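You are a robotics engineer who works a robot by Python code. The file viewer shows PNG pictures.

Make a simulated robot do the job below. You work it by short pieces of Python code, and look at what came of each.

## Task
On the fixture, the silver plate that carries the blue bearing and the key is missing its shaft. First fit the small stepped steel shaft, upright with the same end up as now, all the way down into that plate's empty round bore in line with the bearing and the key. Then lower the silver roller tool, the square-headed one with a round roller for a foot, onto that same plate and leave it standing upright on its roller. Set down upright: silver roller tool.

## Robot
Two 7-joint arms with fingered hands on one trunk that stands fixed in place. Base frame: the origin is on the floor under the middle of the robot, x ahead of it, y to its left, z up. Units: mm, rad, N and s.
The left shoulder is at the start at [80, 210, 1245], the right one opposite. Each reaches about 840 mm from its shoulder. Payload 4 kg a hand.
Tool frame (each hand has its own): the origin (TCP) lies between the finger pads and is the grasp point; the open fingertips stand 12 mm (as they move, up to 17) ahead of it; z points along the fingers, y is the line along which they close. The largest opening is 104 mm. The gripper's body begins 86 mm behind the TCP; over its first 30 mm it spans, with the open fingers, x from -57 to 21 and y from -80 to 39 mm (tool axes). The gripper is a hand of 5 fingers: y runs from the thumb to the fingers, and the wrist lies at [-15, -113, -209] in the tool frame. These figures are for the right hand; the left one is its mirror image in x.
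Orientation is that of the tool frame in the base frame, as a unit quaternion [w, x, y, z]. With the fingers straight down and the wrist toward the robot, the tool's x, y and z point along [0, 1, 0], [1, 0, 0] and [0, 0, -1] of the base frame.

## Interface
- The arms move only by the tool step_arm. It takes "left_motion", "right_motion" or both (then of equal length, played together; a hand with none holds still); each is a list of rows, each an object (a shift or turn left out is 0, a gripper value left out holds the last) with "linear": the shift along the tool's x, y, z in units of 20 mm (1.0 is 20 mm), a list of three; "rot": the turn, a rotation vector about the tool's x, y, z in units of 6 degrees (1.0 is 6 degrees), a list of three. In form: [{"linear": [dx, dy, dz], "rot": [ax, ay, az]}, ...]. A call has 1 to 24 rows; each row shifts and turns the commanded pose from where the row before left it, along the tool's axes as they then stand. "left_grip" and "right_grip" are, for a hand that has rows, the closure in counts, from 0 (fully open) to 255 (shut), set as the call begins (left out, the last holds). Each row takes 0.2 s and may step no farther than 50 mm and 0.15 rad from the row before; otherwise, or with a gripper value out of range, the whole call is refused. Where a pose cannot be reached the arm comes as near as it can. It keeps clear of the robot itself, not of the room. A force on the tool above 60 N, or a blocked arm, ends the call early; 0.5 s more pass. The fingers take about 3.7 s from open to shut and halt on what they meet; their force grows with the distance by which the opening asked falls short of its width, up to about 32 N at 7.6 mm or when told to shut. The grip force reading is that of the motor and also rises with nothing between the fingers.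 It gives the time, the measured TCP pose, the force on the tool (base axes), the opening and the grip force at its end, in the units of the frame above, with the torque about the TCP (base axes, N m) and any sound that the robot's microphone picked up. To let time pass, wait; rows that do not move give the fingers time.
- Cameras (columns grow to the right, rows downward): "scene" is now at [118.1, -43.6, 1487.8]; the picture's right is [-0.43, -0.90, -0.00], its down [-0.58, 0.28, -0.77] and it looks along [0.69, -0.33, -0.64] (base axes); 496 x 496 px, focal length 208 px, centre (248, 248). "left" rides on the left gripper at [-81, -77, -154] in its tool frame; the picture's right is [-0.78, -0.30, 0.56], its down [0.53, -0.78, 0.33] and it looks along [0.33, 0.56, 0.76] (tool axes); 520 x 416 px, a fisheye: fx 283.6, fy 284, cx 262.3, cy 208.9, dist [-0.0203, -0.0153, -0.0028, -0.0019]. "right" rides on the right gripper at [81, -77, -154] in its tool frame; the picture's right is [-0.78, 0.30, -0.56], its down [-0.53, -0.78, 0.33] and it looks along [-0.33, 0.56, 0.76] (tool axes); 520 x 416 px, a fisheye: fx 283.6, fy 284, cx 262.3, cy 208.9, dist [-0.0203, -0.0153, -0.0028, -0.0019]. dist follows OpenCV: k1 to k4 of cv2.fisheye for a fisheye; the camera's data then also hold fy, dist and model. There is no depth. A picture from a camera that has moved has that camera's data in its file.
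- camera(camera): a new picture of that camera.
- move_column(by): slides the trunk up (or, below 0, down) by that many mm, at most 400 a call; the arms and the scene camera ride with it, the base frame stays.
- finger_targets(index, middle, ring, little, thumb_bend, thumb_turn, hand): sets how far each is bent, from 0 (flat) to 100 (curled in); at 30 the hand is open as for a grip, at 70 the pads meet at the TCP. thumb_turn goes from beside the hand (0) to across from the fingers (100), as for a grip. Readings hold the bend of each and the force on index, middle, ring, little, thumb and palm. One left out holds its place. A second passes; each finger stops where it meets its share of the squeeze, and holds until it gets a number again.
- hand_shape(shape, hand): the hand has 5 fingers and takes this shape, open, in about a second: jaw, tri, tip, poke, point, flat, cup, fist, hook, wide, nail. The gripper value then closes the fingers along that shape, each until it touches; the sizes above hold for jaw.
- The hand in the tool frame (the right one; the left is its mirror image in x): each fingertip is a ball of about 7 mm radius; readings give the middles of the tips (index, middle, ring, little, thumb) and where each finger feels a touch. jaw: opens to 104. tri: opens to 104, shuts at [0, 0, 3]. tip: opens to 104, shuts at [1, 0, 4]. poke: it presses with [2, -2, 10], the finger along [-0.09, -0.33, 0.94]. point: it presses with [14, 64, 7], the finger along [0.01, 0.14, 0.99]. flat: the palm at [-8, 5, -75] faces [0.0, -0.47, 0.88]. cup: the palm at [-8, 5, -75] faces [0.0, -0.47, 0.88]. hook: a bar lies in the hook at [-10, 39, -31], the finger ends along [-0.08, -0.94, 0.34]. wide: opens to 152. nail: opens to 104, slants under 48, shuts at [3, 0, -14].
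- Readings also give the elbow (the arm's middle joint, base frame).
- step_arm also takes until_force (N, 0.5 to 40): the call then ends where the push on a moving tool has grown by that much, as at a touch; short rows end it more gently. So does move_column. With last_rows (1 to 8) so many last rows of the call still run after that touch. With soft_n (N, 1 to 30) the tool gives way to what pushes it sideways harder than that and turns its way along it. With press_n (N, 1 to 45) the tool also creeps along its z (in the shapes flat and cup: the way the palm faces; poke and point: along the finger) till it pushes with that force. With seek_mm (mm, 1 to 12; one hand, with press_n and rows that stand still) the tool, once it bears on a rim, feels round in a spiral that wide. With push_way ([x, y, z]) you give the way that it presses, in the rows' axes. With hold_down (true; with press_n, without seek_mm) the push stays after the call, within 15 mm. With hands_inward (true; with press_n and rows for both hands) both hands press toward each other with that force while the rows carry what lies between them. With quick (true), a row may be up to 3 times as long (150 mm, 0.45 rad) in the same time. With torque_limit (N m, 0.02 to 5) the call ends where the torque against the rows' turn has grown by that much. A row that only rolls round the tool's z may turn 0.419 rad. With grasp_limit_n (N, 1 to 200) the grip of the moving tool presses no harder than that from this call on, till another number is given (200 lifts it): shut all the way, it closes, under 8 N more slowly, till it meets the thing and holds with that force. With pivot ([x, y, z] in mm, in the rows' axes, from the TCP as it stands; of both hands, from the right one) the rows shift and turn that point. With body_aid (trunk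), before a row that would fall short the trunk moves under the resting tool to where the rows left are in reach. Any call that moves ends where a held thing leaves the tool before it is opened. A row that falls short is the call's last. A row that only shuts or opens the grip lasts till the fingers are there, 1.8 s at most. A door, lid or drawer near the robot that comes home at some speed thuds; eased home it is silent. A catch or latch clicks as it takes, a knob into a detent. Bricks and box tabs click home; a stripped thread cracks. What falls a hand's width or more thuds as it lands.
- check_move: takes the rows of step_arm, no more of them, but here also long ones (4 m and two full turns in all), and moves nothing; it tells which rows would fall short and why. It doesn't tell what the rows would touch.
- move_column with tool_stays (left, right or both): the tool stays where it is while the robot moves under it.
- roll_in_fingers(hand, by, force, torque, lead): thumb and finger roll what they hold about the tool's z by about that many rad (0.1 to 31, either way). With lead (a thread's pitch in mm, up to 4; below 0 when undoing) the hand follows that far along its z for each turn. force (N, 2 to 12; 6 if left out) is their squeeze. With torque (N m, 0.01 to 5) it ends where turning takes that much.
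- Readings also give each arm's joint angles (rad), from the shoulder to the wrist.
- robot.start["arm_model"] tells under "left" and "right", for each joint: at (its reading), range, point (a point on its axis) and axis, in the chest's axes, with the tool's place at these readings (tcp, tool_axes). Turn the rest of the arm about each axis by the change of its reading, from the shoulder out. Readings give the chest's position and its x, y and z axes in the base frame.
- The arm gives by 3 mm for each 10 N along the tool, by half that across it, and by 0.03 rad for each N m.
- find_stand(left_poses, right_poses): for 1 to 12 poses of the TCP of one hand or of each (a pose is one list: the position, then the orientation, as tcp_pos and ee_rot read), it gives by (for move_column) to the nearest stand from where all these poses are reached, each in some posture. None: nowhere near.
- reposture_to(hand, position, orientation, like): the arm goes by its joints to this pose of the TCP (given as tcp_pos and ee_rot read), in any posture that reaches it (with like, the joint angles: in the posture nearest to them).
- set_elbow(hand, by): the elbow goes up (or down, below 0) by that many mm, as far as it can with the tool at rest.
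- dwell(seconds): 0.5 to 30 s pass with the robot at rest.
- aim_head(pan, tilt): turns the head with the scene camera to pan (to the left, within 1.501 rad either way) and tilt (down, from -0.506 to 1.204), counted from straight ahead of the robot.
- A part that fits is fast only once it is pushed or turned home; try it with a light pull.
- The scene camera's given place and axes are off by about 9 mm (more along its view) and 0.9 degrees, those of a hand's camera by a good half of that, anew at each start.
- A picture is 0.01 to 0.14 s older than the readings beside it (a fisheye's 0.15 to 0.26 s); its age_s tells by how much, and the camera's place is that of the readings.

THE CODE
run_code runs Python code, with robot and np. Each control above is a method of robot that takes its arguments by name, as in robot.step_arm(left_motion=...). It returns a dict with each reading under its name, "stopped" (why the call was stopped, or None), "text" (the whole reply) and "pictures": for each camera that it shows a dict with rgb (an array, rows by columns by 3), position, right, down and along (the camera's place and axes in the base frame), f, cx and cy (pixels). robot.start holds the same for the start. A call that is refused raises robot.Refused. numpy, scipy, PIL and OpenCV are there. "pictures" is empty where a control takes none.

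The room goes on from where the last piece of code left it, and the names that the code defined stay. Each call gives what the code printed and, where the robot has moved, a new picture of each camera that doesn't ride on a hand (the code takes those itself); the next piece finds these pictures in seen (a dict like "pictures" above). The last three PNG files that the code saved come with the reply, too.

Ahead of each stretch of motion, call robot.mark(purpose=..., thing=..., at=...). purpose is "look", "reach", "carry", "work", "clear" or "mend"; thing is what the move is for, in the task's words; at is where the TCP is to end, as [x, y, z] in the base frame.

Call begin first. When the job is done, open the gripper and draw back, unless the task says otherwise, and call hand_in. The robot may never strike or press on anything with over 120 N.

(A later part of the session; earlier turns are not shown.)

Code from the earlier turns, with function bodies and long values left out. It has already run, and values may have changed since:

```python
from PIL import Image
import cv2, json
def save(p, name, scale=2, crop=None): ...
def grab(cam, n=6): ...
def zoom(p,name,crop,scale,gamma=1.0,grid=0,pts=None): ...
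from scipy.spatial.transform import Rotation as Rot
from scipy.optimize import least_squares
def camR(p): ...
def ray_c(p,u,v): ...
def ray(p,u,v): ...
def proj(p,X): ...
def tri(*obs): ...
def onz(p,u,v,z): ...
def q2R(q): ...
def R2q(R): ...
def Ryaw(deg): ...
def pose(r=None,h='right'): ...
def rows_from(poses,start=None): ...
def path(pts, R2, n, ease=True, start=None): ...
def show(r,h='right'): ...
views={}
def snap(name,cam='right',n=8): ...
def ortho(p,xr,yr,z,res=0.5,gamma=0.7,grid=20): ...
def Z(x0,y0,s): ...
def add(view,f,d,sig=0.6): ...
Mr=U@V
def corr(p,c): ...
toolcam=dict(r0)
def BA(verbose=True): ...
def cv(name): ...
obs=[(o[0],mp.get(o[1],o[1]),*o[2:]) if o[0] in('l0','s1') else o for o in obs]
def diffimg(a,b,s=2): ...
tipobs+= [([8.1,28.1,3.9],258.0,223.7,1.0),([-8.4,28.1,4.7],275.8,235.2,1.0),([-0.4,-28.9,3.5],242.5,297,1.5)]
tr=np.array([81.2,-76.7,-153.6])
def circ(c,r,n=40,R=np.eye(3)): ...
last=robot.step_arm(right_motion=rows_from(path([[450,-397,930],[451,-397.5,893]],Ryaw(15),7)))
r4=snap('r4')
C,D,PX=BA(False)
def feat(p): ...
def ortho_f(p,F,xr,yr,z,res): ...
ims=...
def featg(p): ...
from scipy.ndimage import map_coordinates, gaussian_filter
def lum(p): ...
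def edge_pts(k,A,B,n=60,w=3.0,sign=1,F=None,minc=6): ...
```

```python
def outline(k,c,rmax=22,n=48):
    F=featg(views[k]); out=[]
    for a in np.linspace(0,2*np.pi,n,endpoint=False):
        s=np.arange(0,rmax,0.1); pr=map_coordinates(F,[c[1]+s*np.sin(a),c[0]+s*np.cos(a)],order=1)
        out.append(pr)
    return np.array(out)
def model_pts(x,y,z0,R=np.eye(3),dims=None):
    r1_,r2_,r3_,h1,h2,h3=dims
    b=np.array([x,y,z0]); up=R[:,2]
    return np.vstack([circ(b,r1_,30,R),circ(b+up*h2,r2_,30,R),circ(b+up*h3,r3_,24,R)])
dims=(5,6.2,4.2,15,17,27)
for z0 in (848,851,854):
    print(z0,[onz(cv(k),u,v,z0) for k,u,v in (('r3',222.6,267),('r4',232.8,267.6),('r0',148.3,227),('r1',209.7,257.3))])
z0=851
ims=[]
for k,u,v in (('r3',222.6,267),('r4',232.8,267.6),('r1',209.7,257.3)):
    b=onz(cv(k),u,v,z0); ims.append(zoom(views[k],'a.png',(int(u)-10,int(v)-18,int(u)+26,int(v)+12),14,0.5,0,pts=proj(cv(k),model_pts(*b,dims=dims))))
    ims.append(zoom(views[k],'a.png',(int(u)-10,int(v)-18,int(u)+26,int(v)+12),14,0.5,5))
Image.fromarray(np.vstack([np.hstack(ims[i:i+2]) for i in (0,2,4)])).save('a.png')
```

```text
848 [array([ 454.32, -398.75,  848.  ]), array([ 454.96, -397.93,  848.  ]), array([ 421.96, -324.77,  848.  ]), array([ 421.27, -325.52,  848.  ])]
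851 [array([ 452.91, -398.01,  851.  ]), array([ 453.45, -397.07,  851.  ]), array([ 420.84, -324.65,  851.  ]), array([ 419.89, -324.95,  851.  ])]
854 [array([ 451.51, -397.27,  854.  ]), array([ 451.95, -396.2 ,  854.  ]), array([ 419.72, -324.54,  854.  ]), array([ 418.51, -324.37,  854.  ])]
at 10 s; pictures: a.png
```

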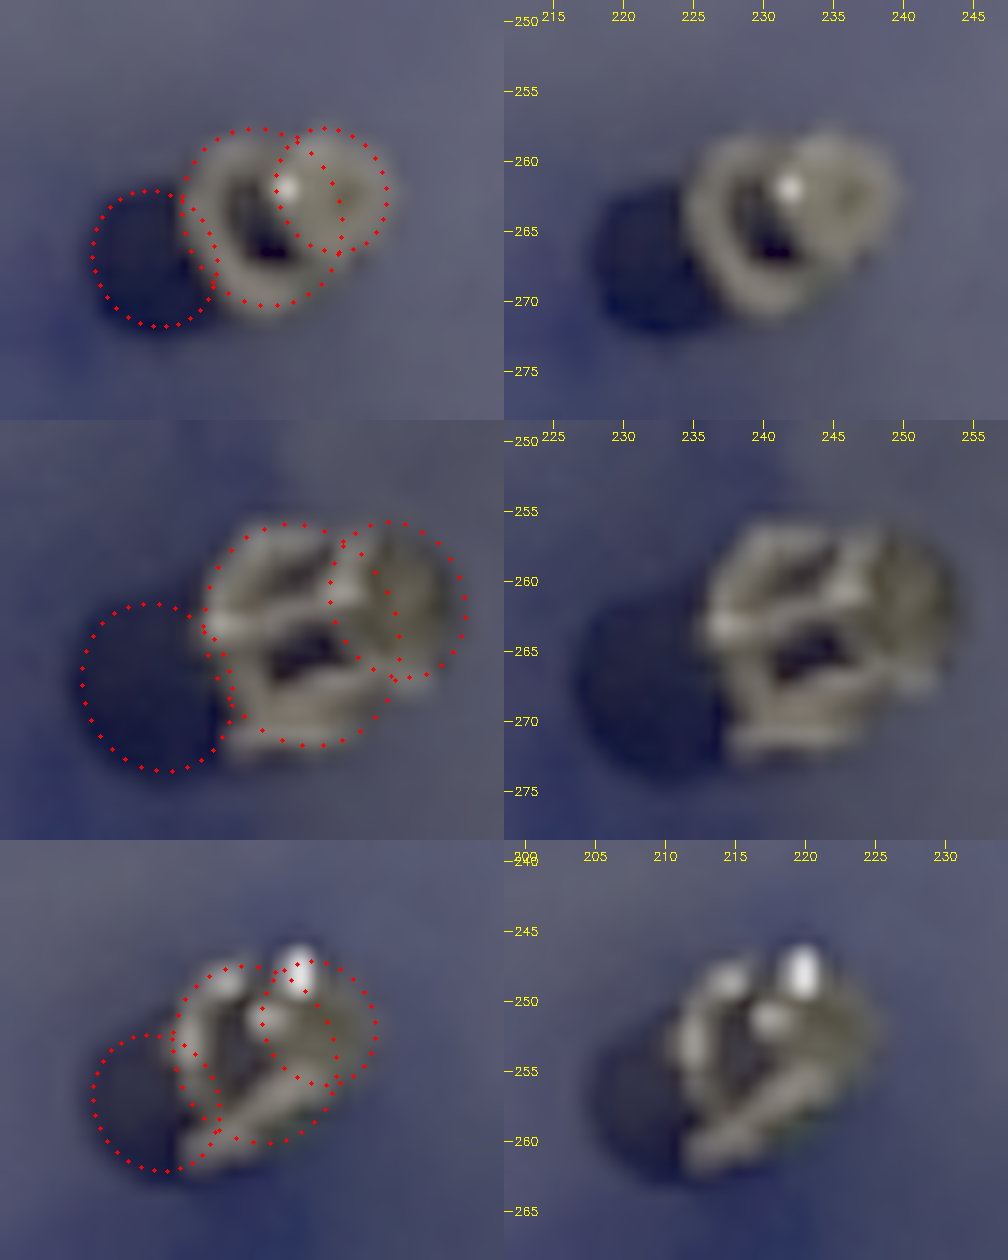

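```python
def toolpose(k):
    p=views[k]; Rt=camR(p)@Mr.T; return p['position']-Rt@tr, Rt
b=onz(corr(r4,C[0]),232.9,267.8,851)
pt,Rt=toolpose('r4'); bt=Rt.T@(b-pt); print('shaft base in tool',bt)
d=bt-np.array([0,1.5,25]); print(d)
robot.mark(purpose='reach',thing='small stepped steel shaft',at=(pose()[0]+Rt@d).round(1).tolist())
last=robot.step_arm(right_motion=[{'linear':(d*w/20).tolist()} for w in (0.25,0.35,0.25,0.15)],right_grip=195)
show(last)
r5=snap('r5'); r5['tips']=np.array(last['right_fingertips'])
dims=(5.8,6.1,4.1,15,17,27.3)
a=zoom(r5,'c.png',(220,220,300,300),10,0.55,10,pts=np.vstack([proj(cv('r5'),model_pts(*b,dims=dims)),proj(corr(toolcam,C[0]),r5['tips'])]))
```

```text
shaft base in tool [-0.6   2.31 40.43]
[-0.6   0.81 15.43]
stopped None t 10.9
  right_tcp_pos [450.8, -396.5, 877.1]
  right_ee_rot [0.0, 0.607, 0.795, 0.0]
  right_ft_force [0.9, 0.2, -0.4]
  right_wrist_torque [-0.02, 0.02, -0.02]
  right_grip_width 23.7
  right_grasp_force 0.1
  right_shape tri
  right_bend [63.0, 64.0, 96.0, 97.0, 62.0, 100.0]
  right_finger forces [0.0, 0.0, 0.1, 0.1, 0.0, 0.1]
  right_fingertips [[8.5, 15.6, 3.4], [-9.6, 15.9, 2.5], [-24.8, -7.2, -56.9], [-36.5, -7.7, -61.6], [0.9, -14.5, 1.8]]
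  right_joint angles [1.496, 0.545, -1.079, 1.625, 0.852, -1.323, -0.586]
  right_elbow [74.5, -359.0, 982.0]
  right joints allow a turn about the tool's z of [2.094, -2.793]
  chest position [3.8, -1.5, 1245.5]
at 11 s; pictures: scene, c.png
```

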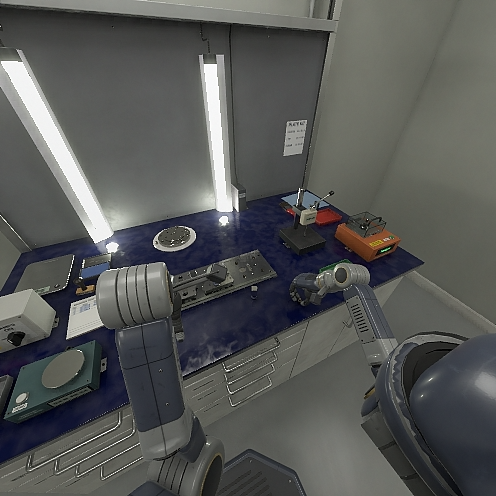

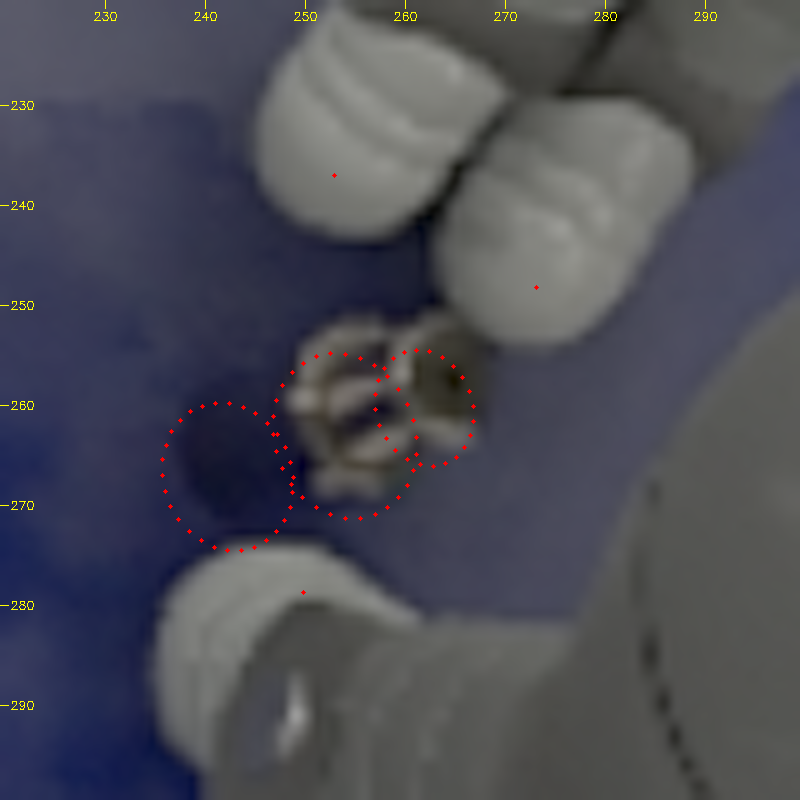

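```python
r6=snap('r6'); print(r6['position'],r5['position'],r6['age_s'],np.abs(r6['rgb']-r5['rgb']).mean())
zoom(r6,'c.png',(220,220,300,300),10,0.45,10,pts=np.vstack([proj(cv('r6'),model_pts(*b,dims=dims)),proj(corr(toolcam,C[0]),r5['tips'])]))
zoom(r6,'b.png',(165,0,365,175),6,0.7,10,pts=proj(cv('r6'),[PX[k] for k in ('fh1','fh2','fh3','fh4','fh5','rt1','rt3','rt4')]))
print({k:(v[:3],np.degrees(v[3:])) for k,v in D.items()})
print(toolpose('r4')[0],toolpose('r5')[0],toolpose('r6')[0])
```

```text
[ 356.2 -338.2 1030.3] [ 356.2 -338.2 1030.3] 0.201 0.9336100397999435
{'l0': (array([0.01, 0.01, 0.02]), array([-0., -0.,  0.])), 'r0': (array([ 0.33, -0.05, -0.05]), array([0.01, 0.08, 0.01])), 'r1': (array([-0.25,  0.28,  0.38]), array([-0.13, -0.05, -0.02])), 'r2': (array([0.02, 0.08, 0.  ]), array([-0.01,  0.  ,  0.01])), 'r3': (array([-0.47, -0.02, -0.01]), array([ 0.02, -0.14, -0.02])), 'r4': (array([ 0.35, -0.4 , -0.27]), array([0.08, 0.09, 0.04])), 's1': (array([-0.01, -0.01, -0.  ]), array([ 0., -0.,  0.]))}
[ 450.01 -397.17  891.44] [ 451.48 -395.74  876.42] [ 451.48 -395.74  876.42]
at 11 s; pictures: c.png, b.png
```

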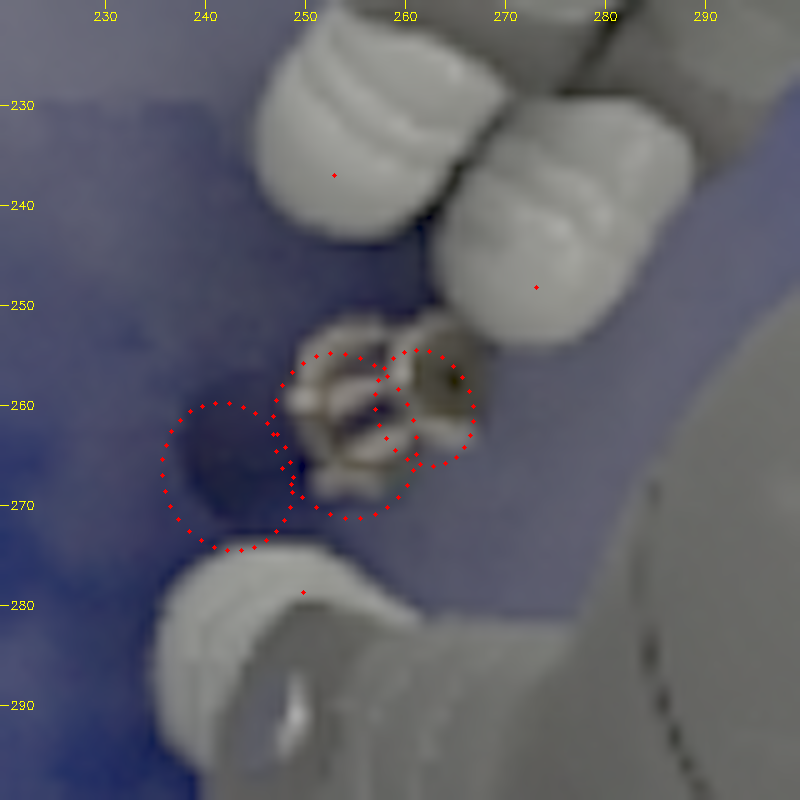

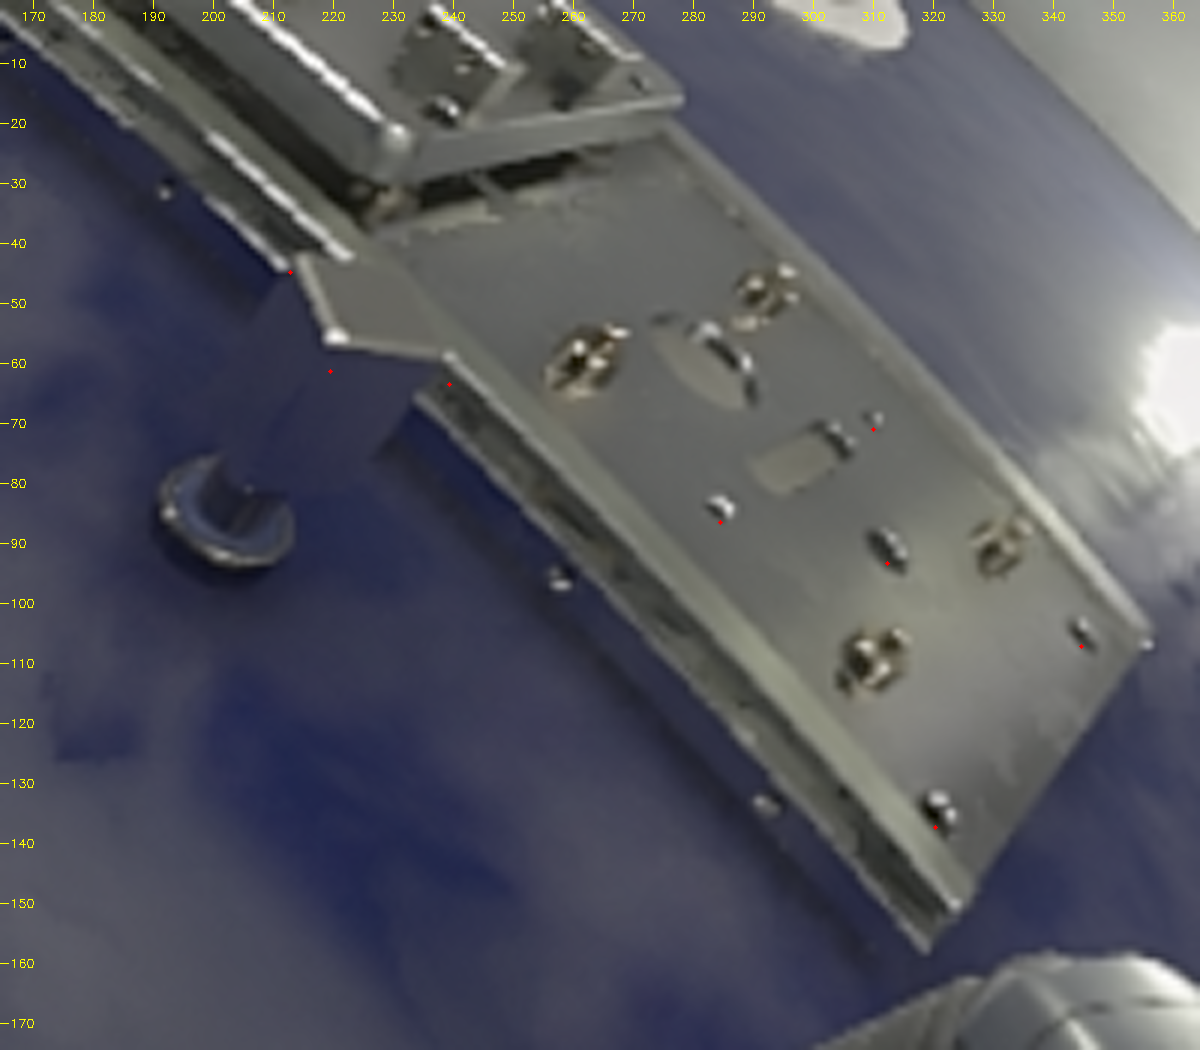

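```python
add('r6',Z(165,0,6),dict(fh1=(888,551),fh2=(1083,636),fh3=(873,420),fh4=(721,510),fh5=(938,813),rt1=(296,254),rt4=(329,346),rt3=(453,360)))
obs+=[('r3','stop2',235.2,262.2,.4),('r4','stop2',249.0,261.6,.4),('r6','stop2',263.3,257.2,.5),('r3','step2',230.0,264.4,.4),('r4','step2',242.2,264.1,.4),('r6','step2',255.8,260.0,.5)]
cmd={'r0':[335.9,-389.2,1130.3],'r1':[400,-335.1,949.2],'r2':[417,-322.9,905],'r3':[431.8,-393,945.2],'r4':[450.7,-396.4,892.5],'r6':[451.6,-396.8,877.1]}
tr=np.array([81.2,-76.7,-153.5]); toolcam['position']=tr
def fuse(k):
    p=views[k]
    if 'raw' not in p: p['raw']=np.array(p['position'])
    Rt=camR(p)@Mr.T; L=[p['raw']-Rt@tr,p['tcp']]+([np.array(cmd[k])] if k in cmd else [])
    p['position']=np.mean(L,0)+Rt@tr
for k in cmd: fuse(k)
import inspect
groups=[['bore','hs','hs2'],['fh1','fh2','fh3','fh4','fh5'],['rt1','rt2','rt3','rt4'],['stop','stop2']]
def BA(verbose=True,sp=0.6,sr=0.003):
    names=sorted({o[1] for o in obs if sum(1 for q in obs if q[1]==o[1])>1}); vs=sorted({o[0] for o in obs})
    X0=np.array([tri(*[(views[o[0]],o[2],o[3]) for o in obs if o[1]==n])[0] for n in names])
    ci={'r':0,'l':1,'s':2}; by={v:[o for o in obs if o[0]==v and o[1] in names] for v in vs}; nv=len(vs)
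    def un(x): return x[:18].reshape(3,6),x[18:18+6*nv].reshape(nv,6),x[18+6*nv:].reshape(-1,3)
    pre={v:([names.index(o[1]) for o in O],np.array([o[2:4] for o in O]),np.array([o[4] for o in O])[:,None]) for v,O in by.items()}
    def f(x):
        C,D,X=un(x); res=[]
        for i,v in enumerate(vs):
            q=corr(corr(views[v],C[ci[v[0]]]),D[i]); I,U,S=pre[v]
            res.append(((proj(q,X[I])-U)/S).ravel())
        q=corr(toolcam,C[0])
        res.append(((proj(q,[t[0] for t in tipobs])-np.array([t[1:3] for t in tipobs]))/np.array([t[3] for t in tipobs])[:,None]).ravel())
        res.append((C/np.array([[3,3,4,.006,.006,.006]]*2+[[6,6,9,.01,.01,.01]])).ravel())
        res.append((D/np.array([sp]*3+[sr]*3)).ravel())
        for grp in groups:
            z=X[[names.index(n) for n in grp],2]; res.append((z-z.mean())/0.3)
        return np.concatenate(res)
    x0=np.r_[np.zeros(18+6*nv),X0.ravel()]
    sc=np.r_[np.tile([1,1,1,.003,.003,.003],3+nv),np.ones(X0.size)]
    S=least_squares(f,x0,x_scale=sc,loss='soft_l1',f_scale=2)
    C,D,X=un(S.x); sd=np.sqrt(np.diag(np.linalg.inv(S.jac.T@S.jac))); sC,_,sX=un(sd)
    if verbose:
        print('rms',np.sqrt(np.mean(S.fun**2)))
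        for c,s in zip(C,sC): print(c[:3],np.degrees(c[3:]),'+-',s[:3],np.degrees(s[3:]))
        for v,d in zip(vs,D): print(v,d[:3],np.degrees(d[3:]))
        for n,x,s in zip(names,X,sX):
            if s.max()<8: print(n,x,s)
        q=corr(toolcam,C[0]); print('tips',[proj(q,t)[0]-[u,v] for t,u,v,s in tipobs])
    return C,dict(zip(vs,D)),dict(zip(names,X))
C,D,PX=BA()
def tp(k):
    q=cv(k); t=corr(toolcam,C[0]); R=camR(q)@camR(t).T; return q['position']-R@t['position'],R
p6,R6=tp('r6'); print(p6,'top in tool',R6.T@(PX['stop2']-p6),'step',R6.T@(PX['step2']-p6))
```

```text
rms 0.536354863242992
[ 2.37 -0.04 -7.76] [0.22 0.25 0.32] +- [0.82 0.96 2.02] [0.22 0.2  0.22]
[2.19 1.82 3.68] [-0.26  0.01 -0.08] +- [2.35 1.89 2.64] [0.26 0.26 0.25]
[-3.47 -3.96 -0.16] [ 0.15 -0.29  0.02] +- [4.73 4.83 5.61] [0.35 0.35 0.42]
l0 [0.08 0.07 0.08] [-0.06  0.   -0.02]
r0 [ 0.45 -0.04 -0.12] [-0.02  0.09 -0.  ]
r1 [-0.29  0.14  0.64] [-0.11 -0.08 -0.02]
r2 [ 0.23 -0.1  -0.22] [0.08 0.05 0.04]
r3 [-0.65 -0.6   0.32] [ 0.12 -0.2   0.09]
r4 [ 0.83 -0.15 -1.43] [ 0.11  0.14 -0.04]
r6 [-0.43  0.7   0.37] [-0.11  0.05  0.02]
s1 [-0.03 -0.04 -0.  ] [ 0.01 -0.03  0.  ]
bear [ 642.8  -153.51  891.99] [2.9  1.46 2.59]
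bore [ 728.95 -153.52  890.16] [3.37 1.64 2.6 ]
fh1 [ 683.38 -333.89  869.57] [2.94 1.3  2.46]
fh2 [ 732.76 -378.45  869.57] [3.27 1.56 2.47]
fh3 [ 726.35 -307.22  869.5 ] [3.25 1.42 2.47]
fh4 [ 642.29 -306.98  869.44] [2.69 1.15 2.45]
fh5 [ 625.61 -377.83  869.55] [2.59 1.24 2.46]
hs [ 728.81 -128.66  890.19] [3.4  1.73 2.61]
hs2 [ 646.49 -127.4   890.16] [2.85 1.54 2.59]
key [ 686.49 -148.89  890.19] [3.27 1.58 2.71]
lh1 [645.27 -66.3  891.6 ] [3.51 1.97 3.28]
lh2 [730.64 -64.37 888.63] [4.53 2.22 3.6 ]
rt1 [ 541.94 -248.8   908.62] [1.96 0.96 2.03]
rt2 [ 559.49 -257.68  908.62] [2.07 1.07 2.05]
rt3 [ 549.39 -275.71  908.61] [1.98 0.92 2.04]
rt4 [ 531.55 -266.52  908.58] [1.9  0.9  2.04]
step2 [ 448.58 -394.88  877.13] [3.78 2.17 6.59]
stop [ 417.49 -324.68  882.69] [2.5  1.22 4.48]
stop2 [ 451.   -396.16  882.69] [2.79 1.64 4.48]
tips [array([0.35, 0.34]), array([ 0.53, -0.56]), array([-0.41,  0.48]), array([0.73, 1.2 ]), array([ 0.18, -0.43]), array([-1.29, -0.58]), array([0.72, 1.57])]
[ 450.7  -396.98  876.17] top in tool [ 0.72  0.49 -6.52] step [ 2.58 -1.49 -0.96]
at 11 s; pictures: none, as the robot has not moved
```

```python
last=robot.step_arm(right_motion=[{}],right_grip=255,grasp_limit_n=16)
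show(last)
r7=snap('r7'); r7['tips']=np.array(last['right_fingertips'])
zoom(r7,'c.png',(220,220,300,300),10,0.45,10,pts=np.vstack([proj(corr(toolcam,C[0]),r7['tips'])]))
```

```text
stopped None t 12.6
  right_tcp_pos [450.7, -396.6, 877.3]
  right_ee_rot [0.0, 0.607, 0.795, 0.0]
  right_ft_force [0.0, -0.3, 0.3]
  right_mean force [-0.28, 0.03, 0.14]
  right_wrist_torque [0.01, 0.01, -0.05]
  right_grip_width 0.7
  right_grasp_force 11.0
  right_shape tri
  right_bend [66.0, 71.0, 99.0, 100.0, 71.0, 100.0]
  right_finger forces [8.9, 5.1, 0.1, 0.1, 9.3, 0.0]
  right_fingertips [[10.1, 10.0, 5.2], [-8.9, 4.5, 1.9], [-24.8, -7.6, -61.3], [-36.4, -8.7, -67.1], [-1.0, -6.9, 2.3]]
  right_touch [[7.3, 7.4, 3.9], [-3.5, 4.4, 2.7], None, None, [1.6, -1.5, 3.5]]
  right_joint angles [1.496, 0.545, -1.079, 1.625, 0.853, -1.323, -0.586]
  right_elbow [74.5, -359.0, 982.0]
  right joints allow a turn about the tool's z of [2.094, -2.793]
  chest position [3.7, -1.6, 1245.5]
at 13 s; pictures: scene, c.png
```

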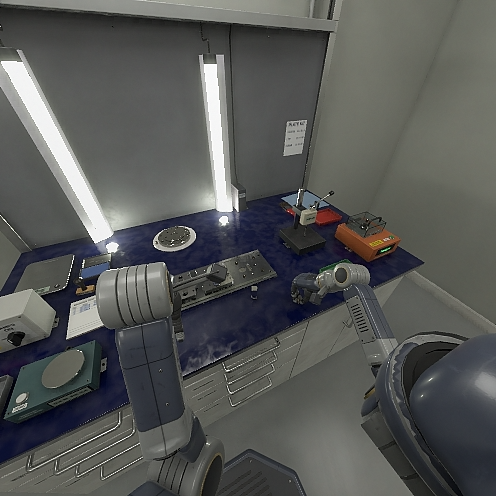

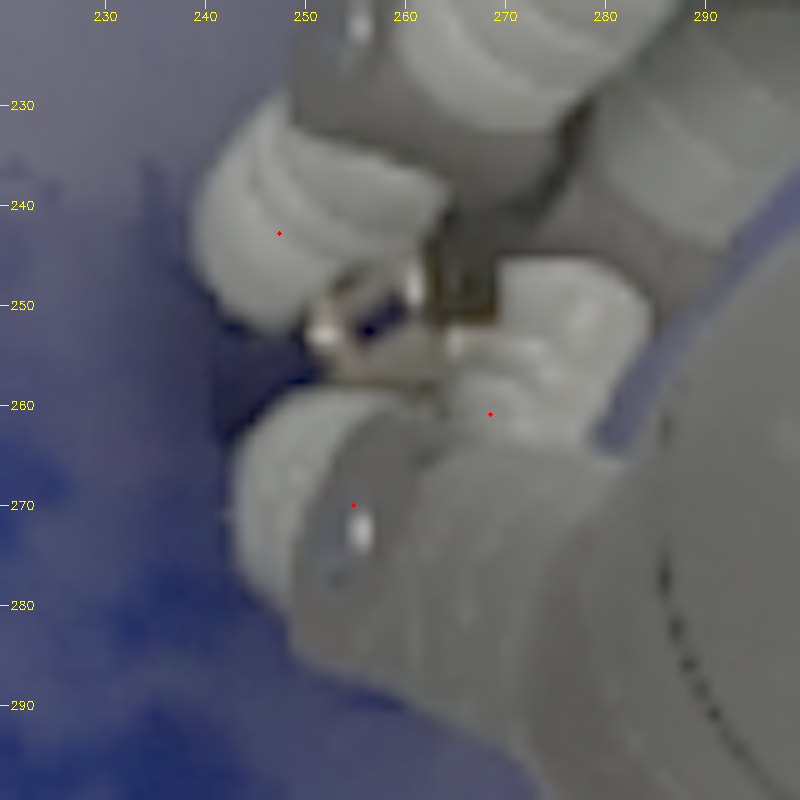

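```python
tc=corr(toolcam,C[0])
def onzt(u,v,z): return onz(tc,u,v,z)
for z in (0,2,4,6,8): print(z,'step',onzt(257.3,251.5,z),'top',onzt(265.2,248.5,z-10.3),'before',onzt(255.8,260,z))
def shaft_tool(step,tilt=(0,0)):
    R=Rot.from_rotvec([np.radians(tilt[0]),np.radians(tilt[1]),0]).as_matrix(); dn=R[:,2]; s=np.array(step,float)
    return np.vstack([circ(s+17*dn,5.8,24,R),circ(s,6.1,24,R),circ(s-10.3*dn,4.1,20,R)])
def stretch(p,lo,hi):
    q=dict(p); q['rgb']=np.clip((p['rgb']-lo)/(hi-lo)*255,0,255); return q
a=zoom(stretch(r7,5,110),'c.png',(232,232,278,278),13,0.7,5,pts=proj(tc,shaft_tool(onzt(257.3,251.5,4))))
b_=zoom(stretch(r7,5,110),'c.png',(232,232,278,278),13,0.7,5)
c=zoom(stretch(r6,5,110),'c.png',(232,232,278,278),13,0.7,5,pts=proj(tc,shaft_tool(onzt(255.8,260,4))))
d=zoom(stretch(r6,5,110),'c.png',(232,232,278,278),13,0.7,5)
Image.fromarray(np.vstack([np.hstack([a,b_]),np.hstack([c,d])])).save('c.png')
```

```text
0 step [3.04 5.37 0.  ] top [  3.28   4.92 -10.3 ] before [ 1.97 -0.94 -0.  ]
2 step [2.06 6.44 2.  ] top [ 2.24  6.06 -8.3 ] before [0.98 0.05 2.  ]
4 step [1.08 7.51 4.  ] top [ 1.19  7.19 -6.3 ] before [-0.02  1.04  4.  ]
6 step [0.09 8.57 6.  ] top [ 0.14  8.32 -4.3 ] before [-1.01  2.02  6.  ]
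8 step [-0.89  9.64  8.  ] top [-0.9   9.46 -2.3 ] before [-2.01  3.01  8.  ]
at 13 s; pictures: c.png
```

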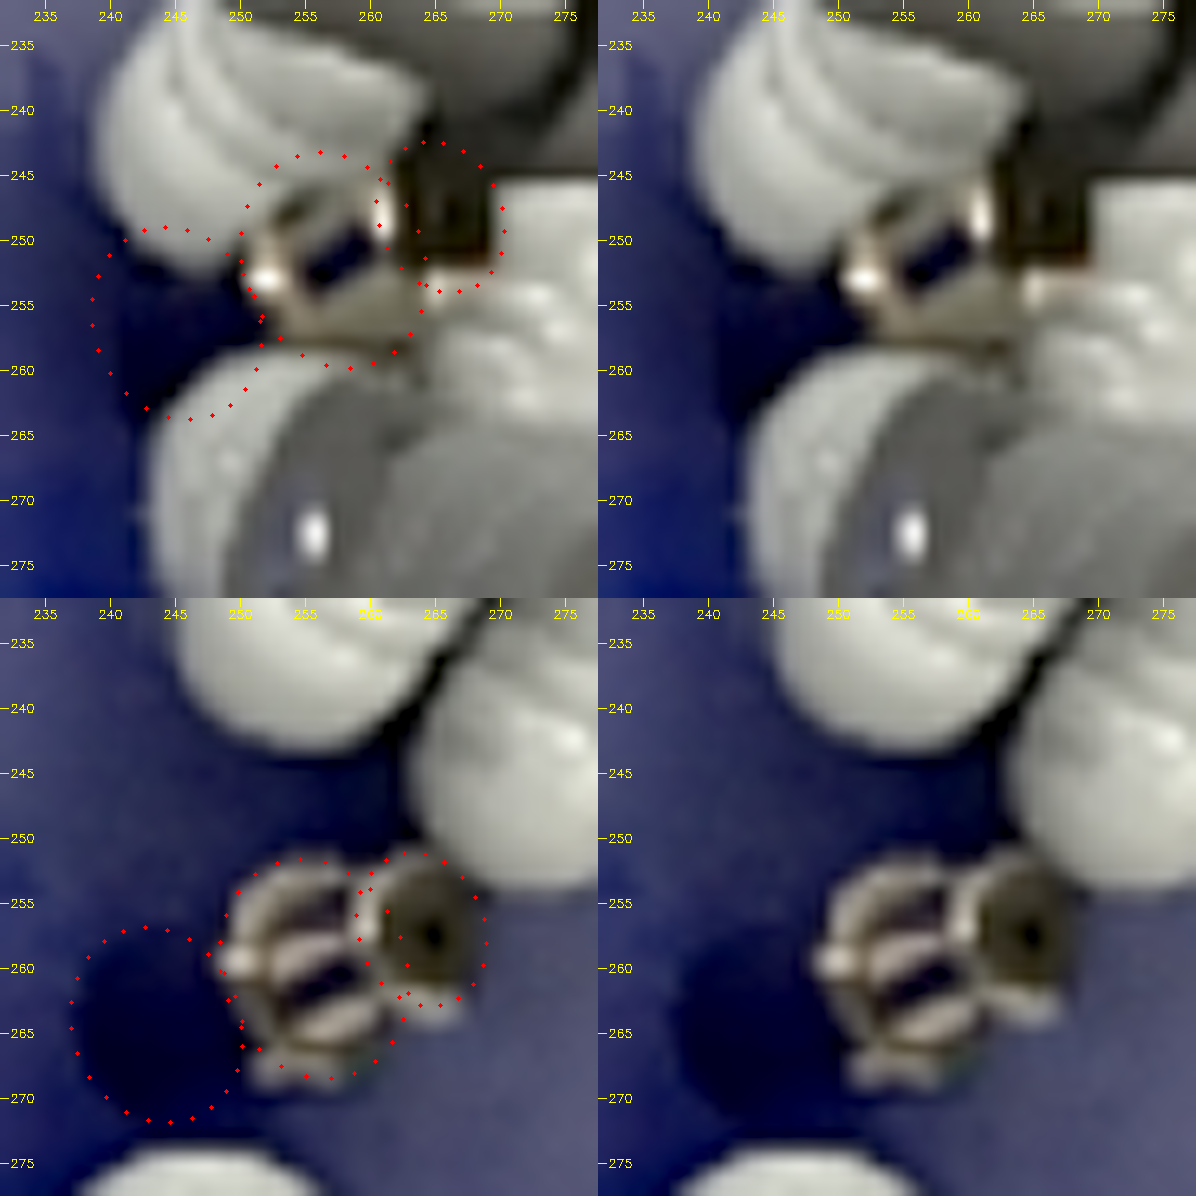

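```python
robot.mark(purpose='carry',thing='small stepped steel shaft',at=[729,-154,935])
last=robot.step_arm(right_motion=rows_from(path([pose()[0]+[0,0,14],pose()[0]+[3,3,28]],pose()[1],5)))
show(last)
r8=snap('r8',n=16); r8['tips']=np.array(last['right_fingertips'])
a=zoom(stretch(r7,5,110),'c.png',(232,232,278,278),13,0.7,5)
b_=zoom(stretch(r8,5,110),'c.png',(232,232,278,278),13,0.7,5)
Image.fromarray(np.hstack([a,b_])).save('c.png')
```

```text
stopped None t 14.0
  right_tcp_pos [453.0, -393.5, 904.5]
  right_ee_rot [0.0, 0.607, 0.795, 0.0]
  right_ft_force [-0.2, 0.3, -0.3]
  right_wrist_torque [0.01, 0.0, 0.0]
  right_grip_width 0.1
  right_grasp_force 10.8
  right_shape tri
  right_bend [66.0, 71.0, 100.0, 100.0, 71.0, 100.0]
  right_finger forces [10.0, 5.3, 0.0, 0.0, 9.1, 0.0]
  right_fingertips [[10.1, 10.0, 5.2], [-8.9, 4.2, 2.9], [-25.1, -5.4, -65.2], [-36.9, -4.5, -70.2], [-0.7, -7.0, 3.4]]
  right_touch [[7.0, 7.1, 3.8], [-3.8, 4.3, 2.8], None, None, [1.0, -2.1, 2.4]]
  right_joint angles [1.459, 0.595, -1.045, 1.669, 0.873, -1.379, -0.518]
  right_elbow [81.9, -370.7, 987.2]
  right joints allow a turn about the tool's z of [1.92, -2.793]
  chest position [3.8, -1.6, 1245.5]
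at 14 s; pictures: scene, c.png
```

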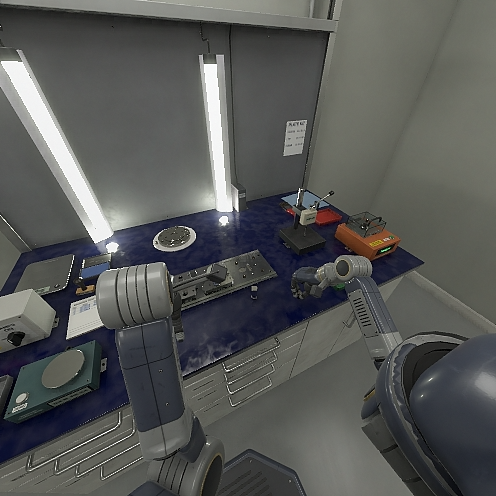

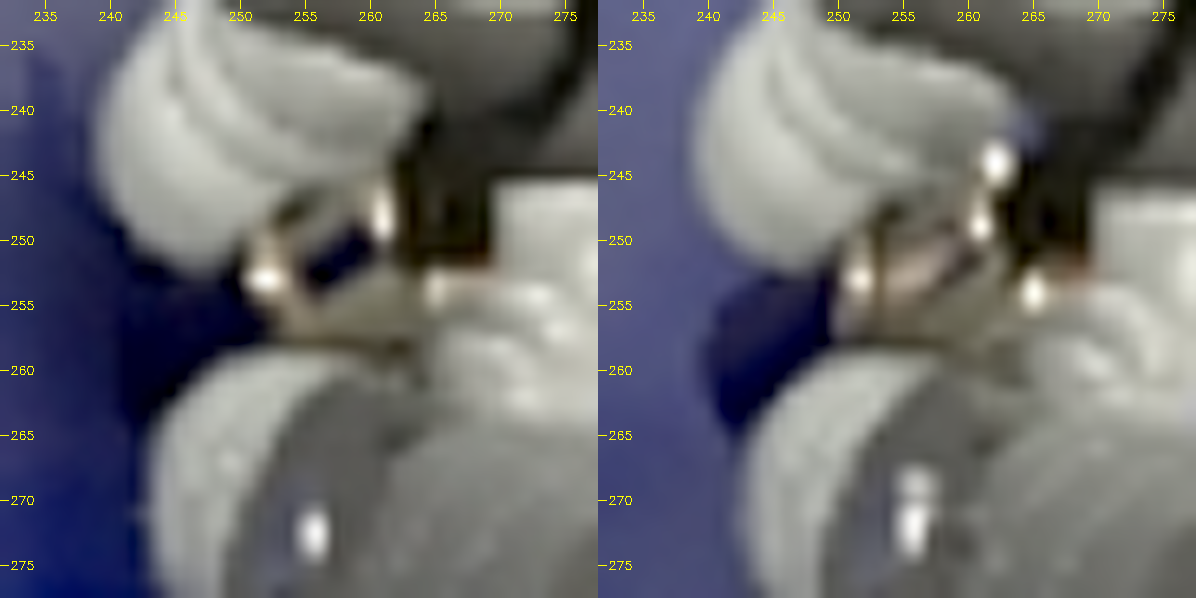

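```python
def radial_edges(F,c,angs,r0,r1,sign=1):
    out=[]
    for a in np.radians(angs):
        s=np.arange(r0,r1,0.1); pr=map_coordinates(F,[c[1]+s*np.sin(a),c[0]+s*np.cos(a)],order=3)
        g=sign*(pr[10:]-pr[:-10]); i=np.argmax(g); out.append([c[0]+s[5+i]*np.cos(a),c[1]+s[5+i]*np.sin(a),g[i]])
    return np.array(out)
E8=radial_edges(r8['rgb'].mean(2),(246,260),np.arange(130,255,12),3.5,10)
E6=radial_edges(r6['rgb'].mean(2),(243.7,264.3),np.arange(100,275,12),3.5,9.5)
def fitcirc(E,z,r,cam,R=np.eye(3),c0=None,free=False):
    def f(x):
        P=proj(cam,circ([x[0],x[1],z],x[2] if free else r,360,R)); c=P.mean(0)
        a=np.arctan2(*(P-c).T[::-1]); rr=np.linalg.norm(P-c,axis=1)
        ae=np.arctan2(*(E[:,:2]-c).T[::-1]); return np.r_[np.linalg.norm(E[:,:2]-c,axis=1)-np.interp(ae,a,rr,period=2*np.pi),(x[2]-r)*0.01]
    c0=onz(cam,*(c0 or E[:,:2].mean(0)),z); S=least_squares(f,[c0[0],c0[1],r],loss='soft_l1',f_scale=0.3); return np.array([S.x[0],S.x[1],z]),S.x[2],np.std(S.fun)
zs=2.5
print(fitcirc(E6,zs+17,5.7,tc,c0=(243.7,264.3),free=True))
b6,rb,_=fitcirc(E6,zs+17,5.7,tc,c0=(243.7,264.3),free=True)
b8,_,e=fitcirc(E8,zs+17,rb,tc,c0=(246,260)); print(b8,e)
t6=onz(tc,263.8,257.1,zs-10.3); t8=onz(tc,265.2,249.0,zs-10.3); print(t6,t8)
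print('lean before',np.degrees((t6-b6)[:2]/27.3),'now',np.degrees((t8-b8)[:2]/27.3))
print('step now',onz(tc,257.6,253.3,zs),'expected',b8+(t8-b8)*17/27.3)
up=(t8-b8)/np.linalg.norm(t8-b8)
def align(a,b):
    v=np.cross(a,b); return Rot.from_rotvec(v/np.linalg.norm(v)*np.arctan2(np.linalg.norm(v),a@b)).as_matrix()
def shaft_pts(b,up):
    R=align(np.array([0,0,1.]),up) if abs(up[2])<0.999999 else np.eye(3)
    return np.vstack([circ(b,rb,24,R),circ(b+17*up,6.1,24,R),circ(b+27.3*up,4.1,20,R)])
zoom(stretch(r8,5,110),'c.png',(232,232,278,278),18,0.6,5,pts=proj(tc,shaft_pts(b8,up)))
```

```text
(array([-0.06,  0.35, 19.5 ]), np.float64(6.242717857462809), np.float64(0.3054155520800752))
[-0.57  4.75 19.5 ] 0.4715312315744599
[ 0.91  0.12 -7.8 ] [ 1.85  6.01 -7.8 ]
lean before [ 2.02 -0.5 ] now [5.09 2.65]
step now [1.12 5.59 2.5 ] expected [0.94 5.53 2.5 ]
at 14 s; pictures: c.png
```

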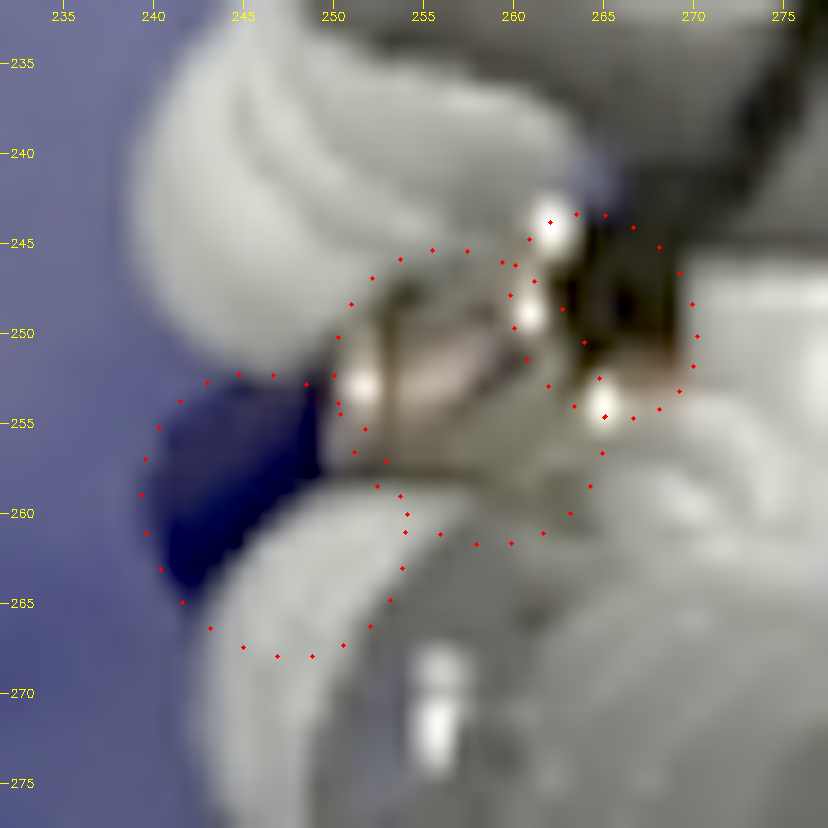

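```python
up_t=np.array([np.radians(3.1),np.radians(3.2),-1]); up_t/=np.linalg.norm(up_t)
base_t=np.array([-0.1,4.3,18.6])
Rins=align(Ryaw(12)@up_t,np.array([0,0,1.]))@Ryaw(12)
goal=np.array([728.5,-153.5,915])-Rins@base_t
P=path([[465,-385,1010],[715,-165,1030],goal],Rins,18)
print(np.array([p for p,R in P]).round(0).tolist())
rows=rows_from(P); ck=robot.check_move(right_motion=rows)['text']; print(ck)
if ck.startswith('every row'):
    robot.mark(purpose='carry',thing='small stepped steel shaft',at=goal.round(1).tolist())
    last=robot.step_arm(right_motion=rows); show(last)
    r9=snap('r9',n=16); l9=snap('l9','left',n=16); s9=snap('s9','scene')
    zoom(r9,'a.png',(0,0,520,416),2,0.7,20)
    zoom(r9,'b.png',(190,215,290,305),11,0.7,10)
    zoom(l9,'c.png',(280,20,420,140),8,0.7,10)
```

```text
[[455.0, -392.0, 915.0], [460.0, -388.0, 928.0], [470.0, -380.0, 942.0], [483.0, -368.0, 956.0], [500.0, -353.0, 968.0], [519.0, -337.0, 977.0], [540.0, -318.0, 985.0], [563.0, -299.0, 991.0], [585.0, -279.0, 994.0], [608.0, -258.0, 996.0], [631.0, -238.0, 995.0], [653.0, -219.0, 992.0], [673.0, -201.0, 987.0], [691.0, -185.0, 979.0], [705.0, -172.0, 969.0], [716.0, -163.0, 956.0], [722.0, -157.0, 944.0], [723.0, -155.0, 933.0]]
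every row is in reach
right fingertips at the last pose, as now bent (base frame): [[734.0, -145.0, 929.0], [732.0, -165.0, 930.0], [724.0, -186.0, 996.0], [726.0, -198.0, 1000.0], [720.0, -159.0, 930.0]]
stopped None t 18.1
  right_tcp_pos [724.9, -156.9, 931.2]
  right_ee_rot [-0.006, 0.631, 0.775, 0.036]
  right_ft_force [-0.1, -0.1, -0.4]
  right_wrist_torque [-0.03, 0.01, -0.02]
  right_grip_width 0.1
  right_grasp_force 12.1
  right_shape tri
  right_bend [64.0, 72.0, 100.0, 100.0, 71.0, 100.0]
  right_finger forces [9.3, 8.2, 0.0, 0.1, 9.7, 0.0]
  right_fingertips [[11.1, 11.1, 5.0], [-8.6, 1.6, 2.4], [-25.1, -5.4, -65.2], [-36.9, -4.5, -70.2], [0.2, -4.6, 2.6]]
  right_touch [[7.4, 8.8, 4.8], [-3.8, 4.9, 3.4], None, None, [-0.3, -0.3, 3.6]]
  right_joint angles [0.309, 1.105, -0.904, 0.794, 0.766, -0.953, 0.108]
  right_elbow [322.3, -306.1, 1098.9]
  right joints allow a turn about the tool's z of [1.222, -0.698]
  chest position [3.3, -1.6, 1245.1]
at 18 s; pictures: scene, a.png, b.png, c.png
```

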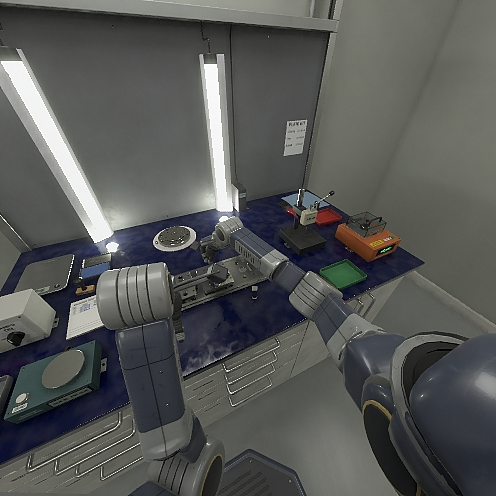

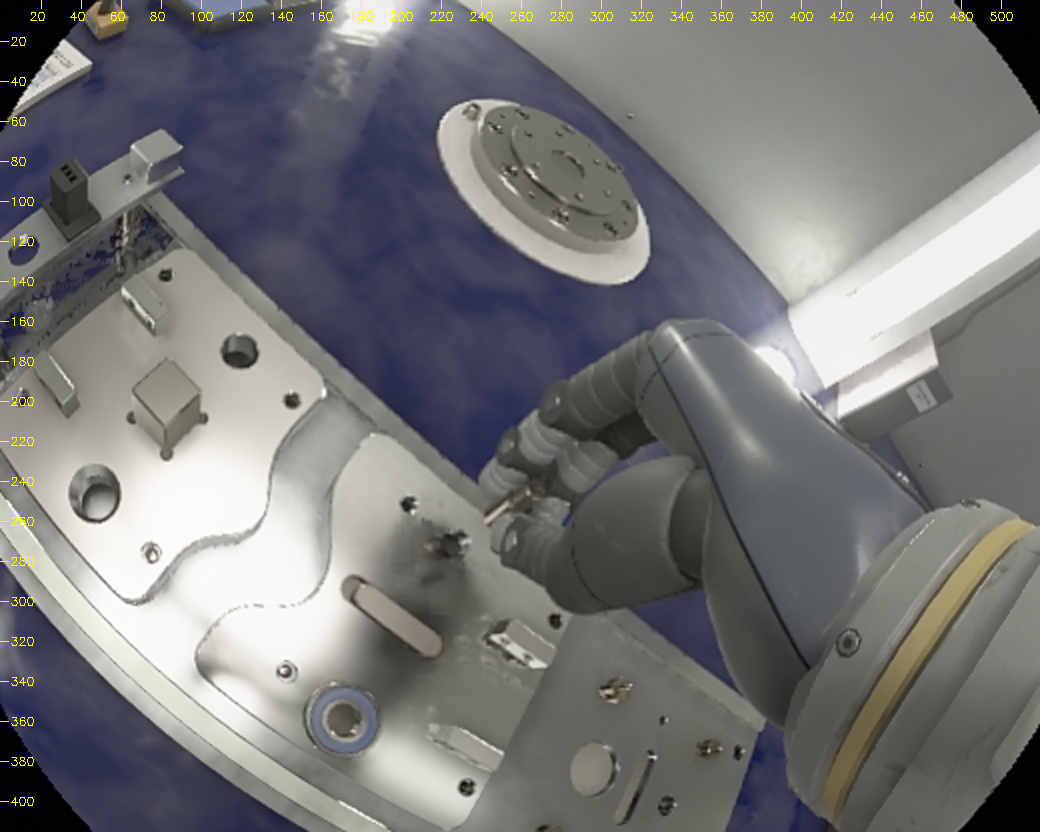

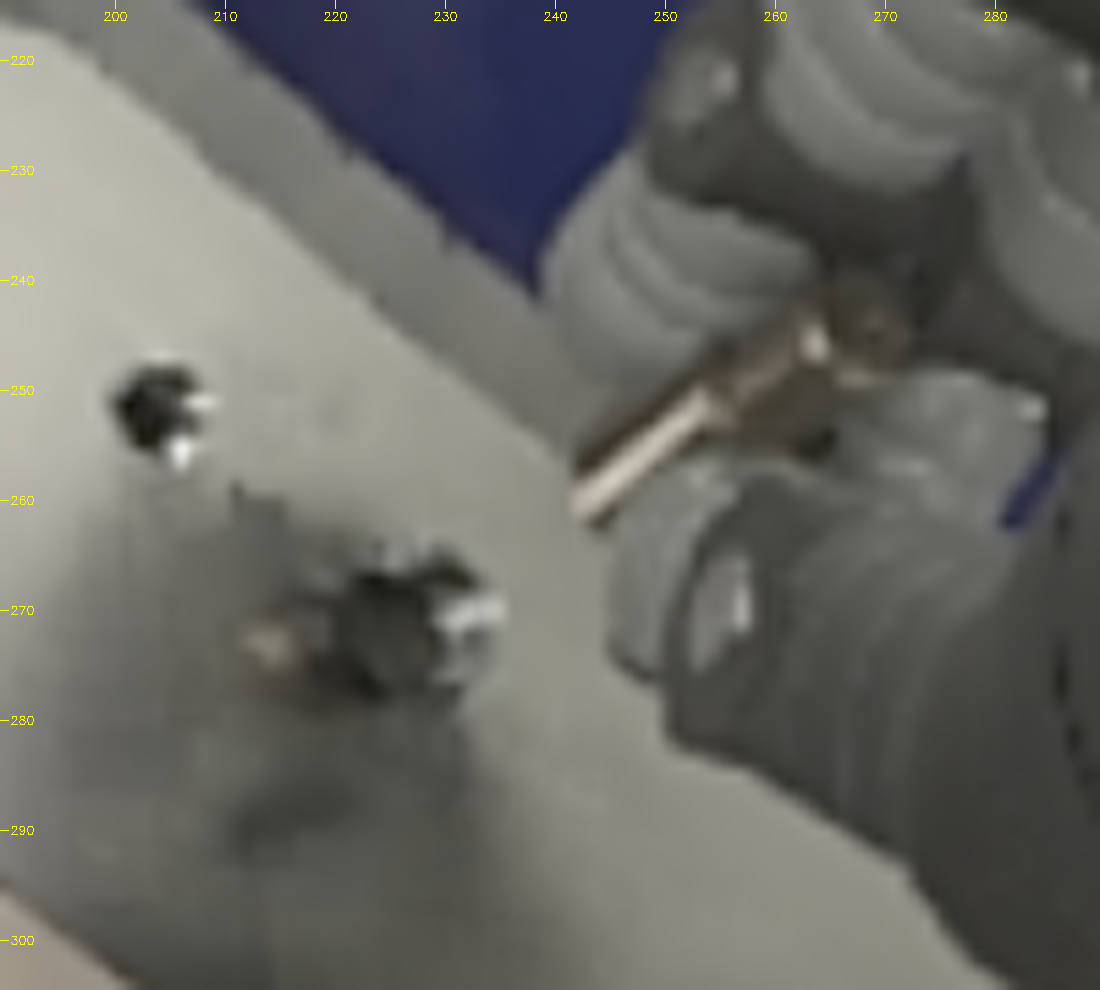

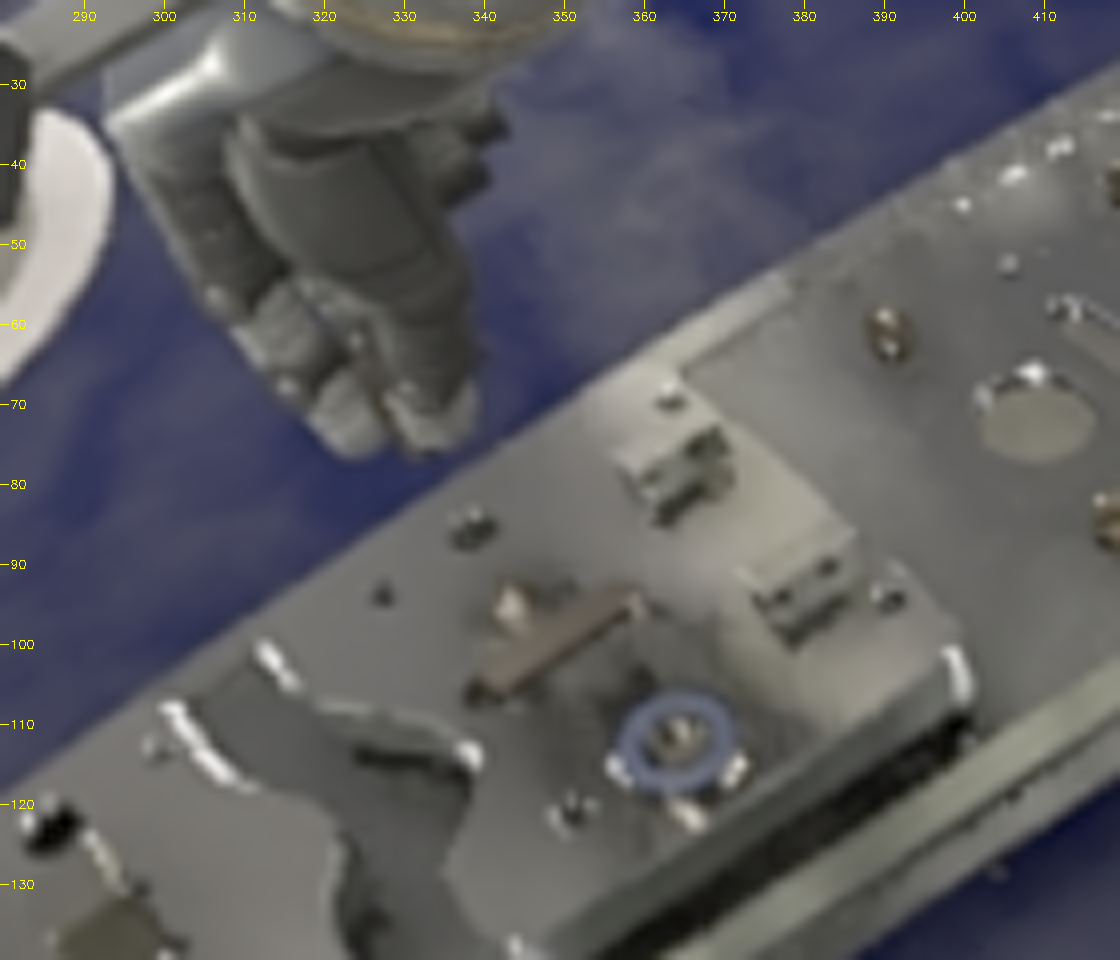

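```python
zoom(r9,'a.png',(20,150,250,400),5,0.9,10)
zoom(r9,'b.png',(200,280,400,416),6,0.7,10)
a=zoom(stretch(r8,5,110),'c.png',(232,232,278,278),13,0.7,5)
b_=zoom(stretch(r9,10,130),'c.png',(232,232,278,278),13,0.7,5)
Image.fromarray(np.hstack([a,b_])).save('c.png')
```

```text
at 18 s; pictures: a.png, b.png, c.png
```

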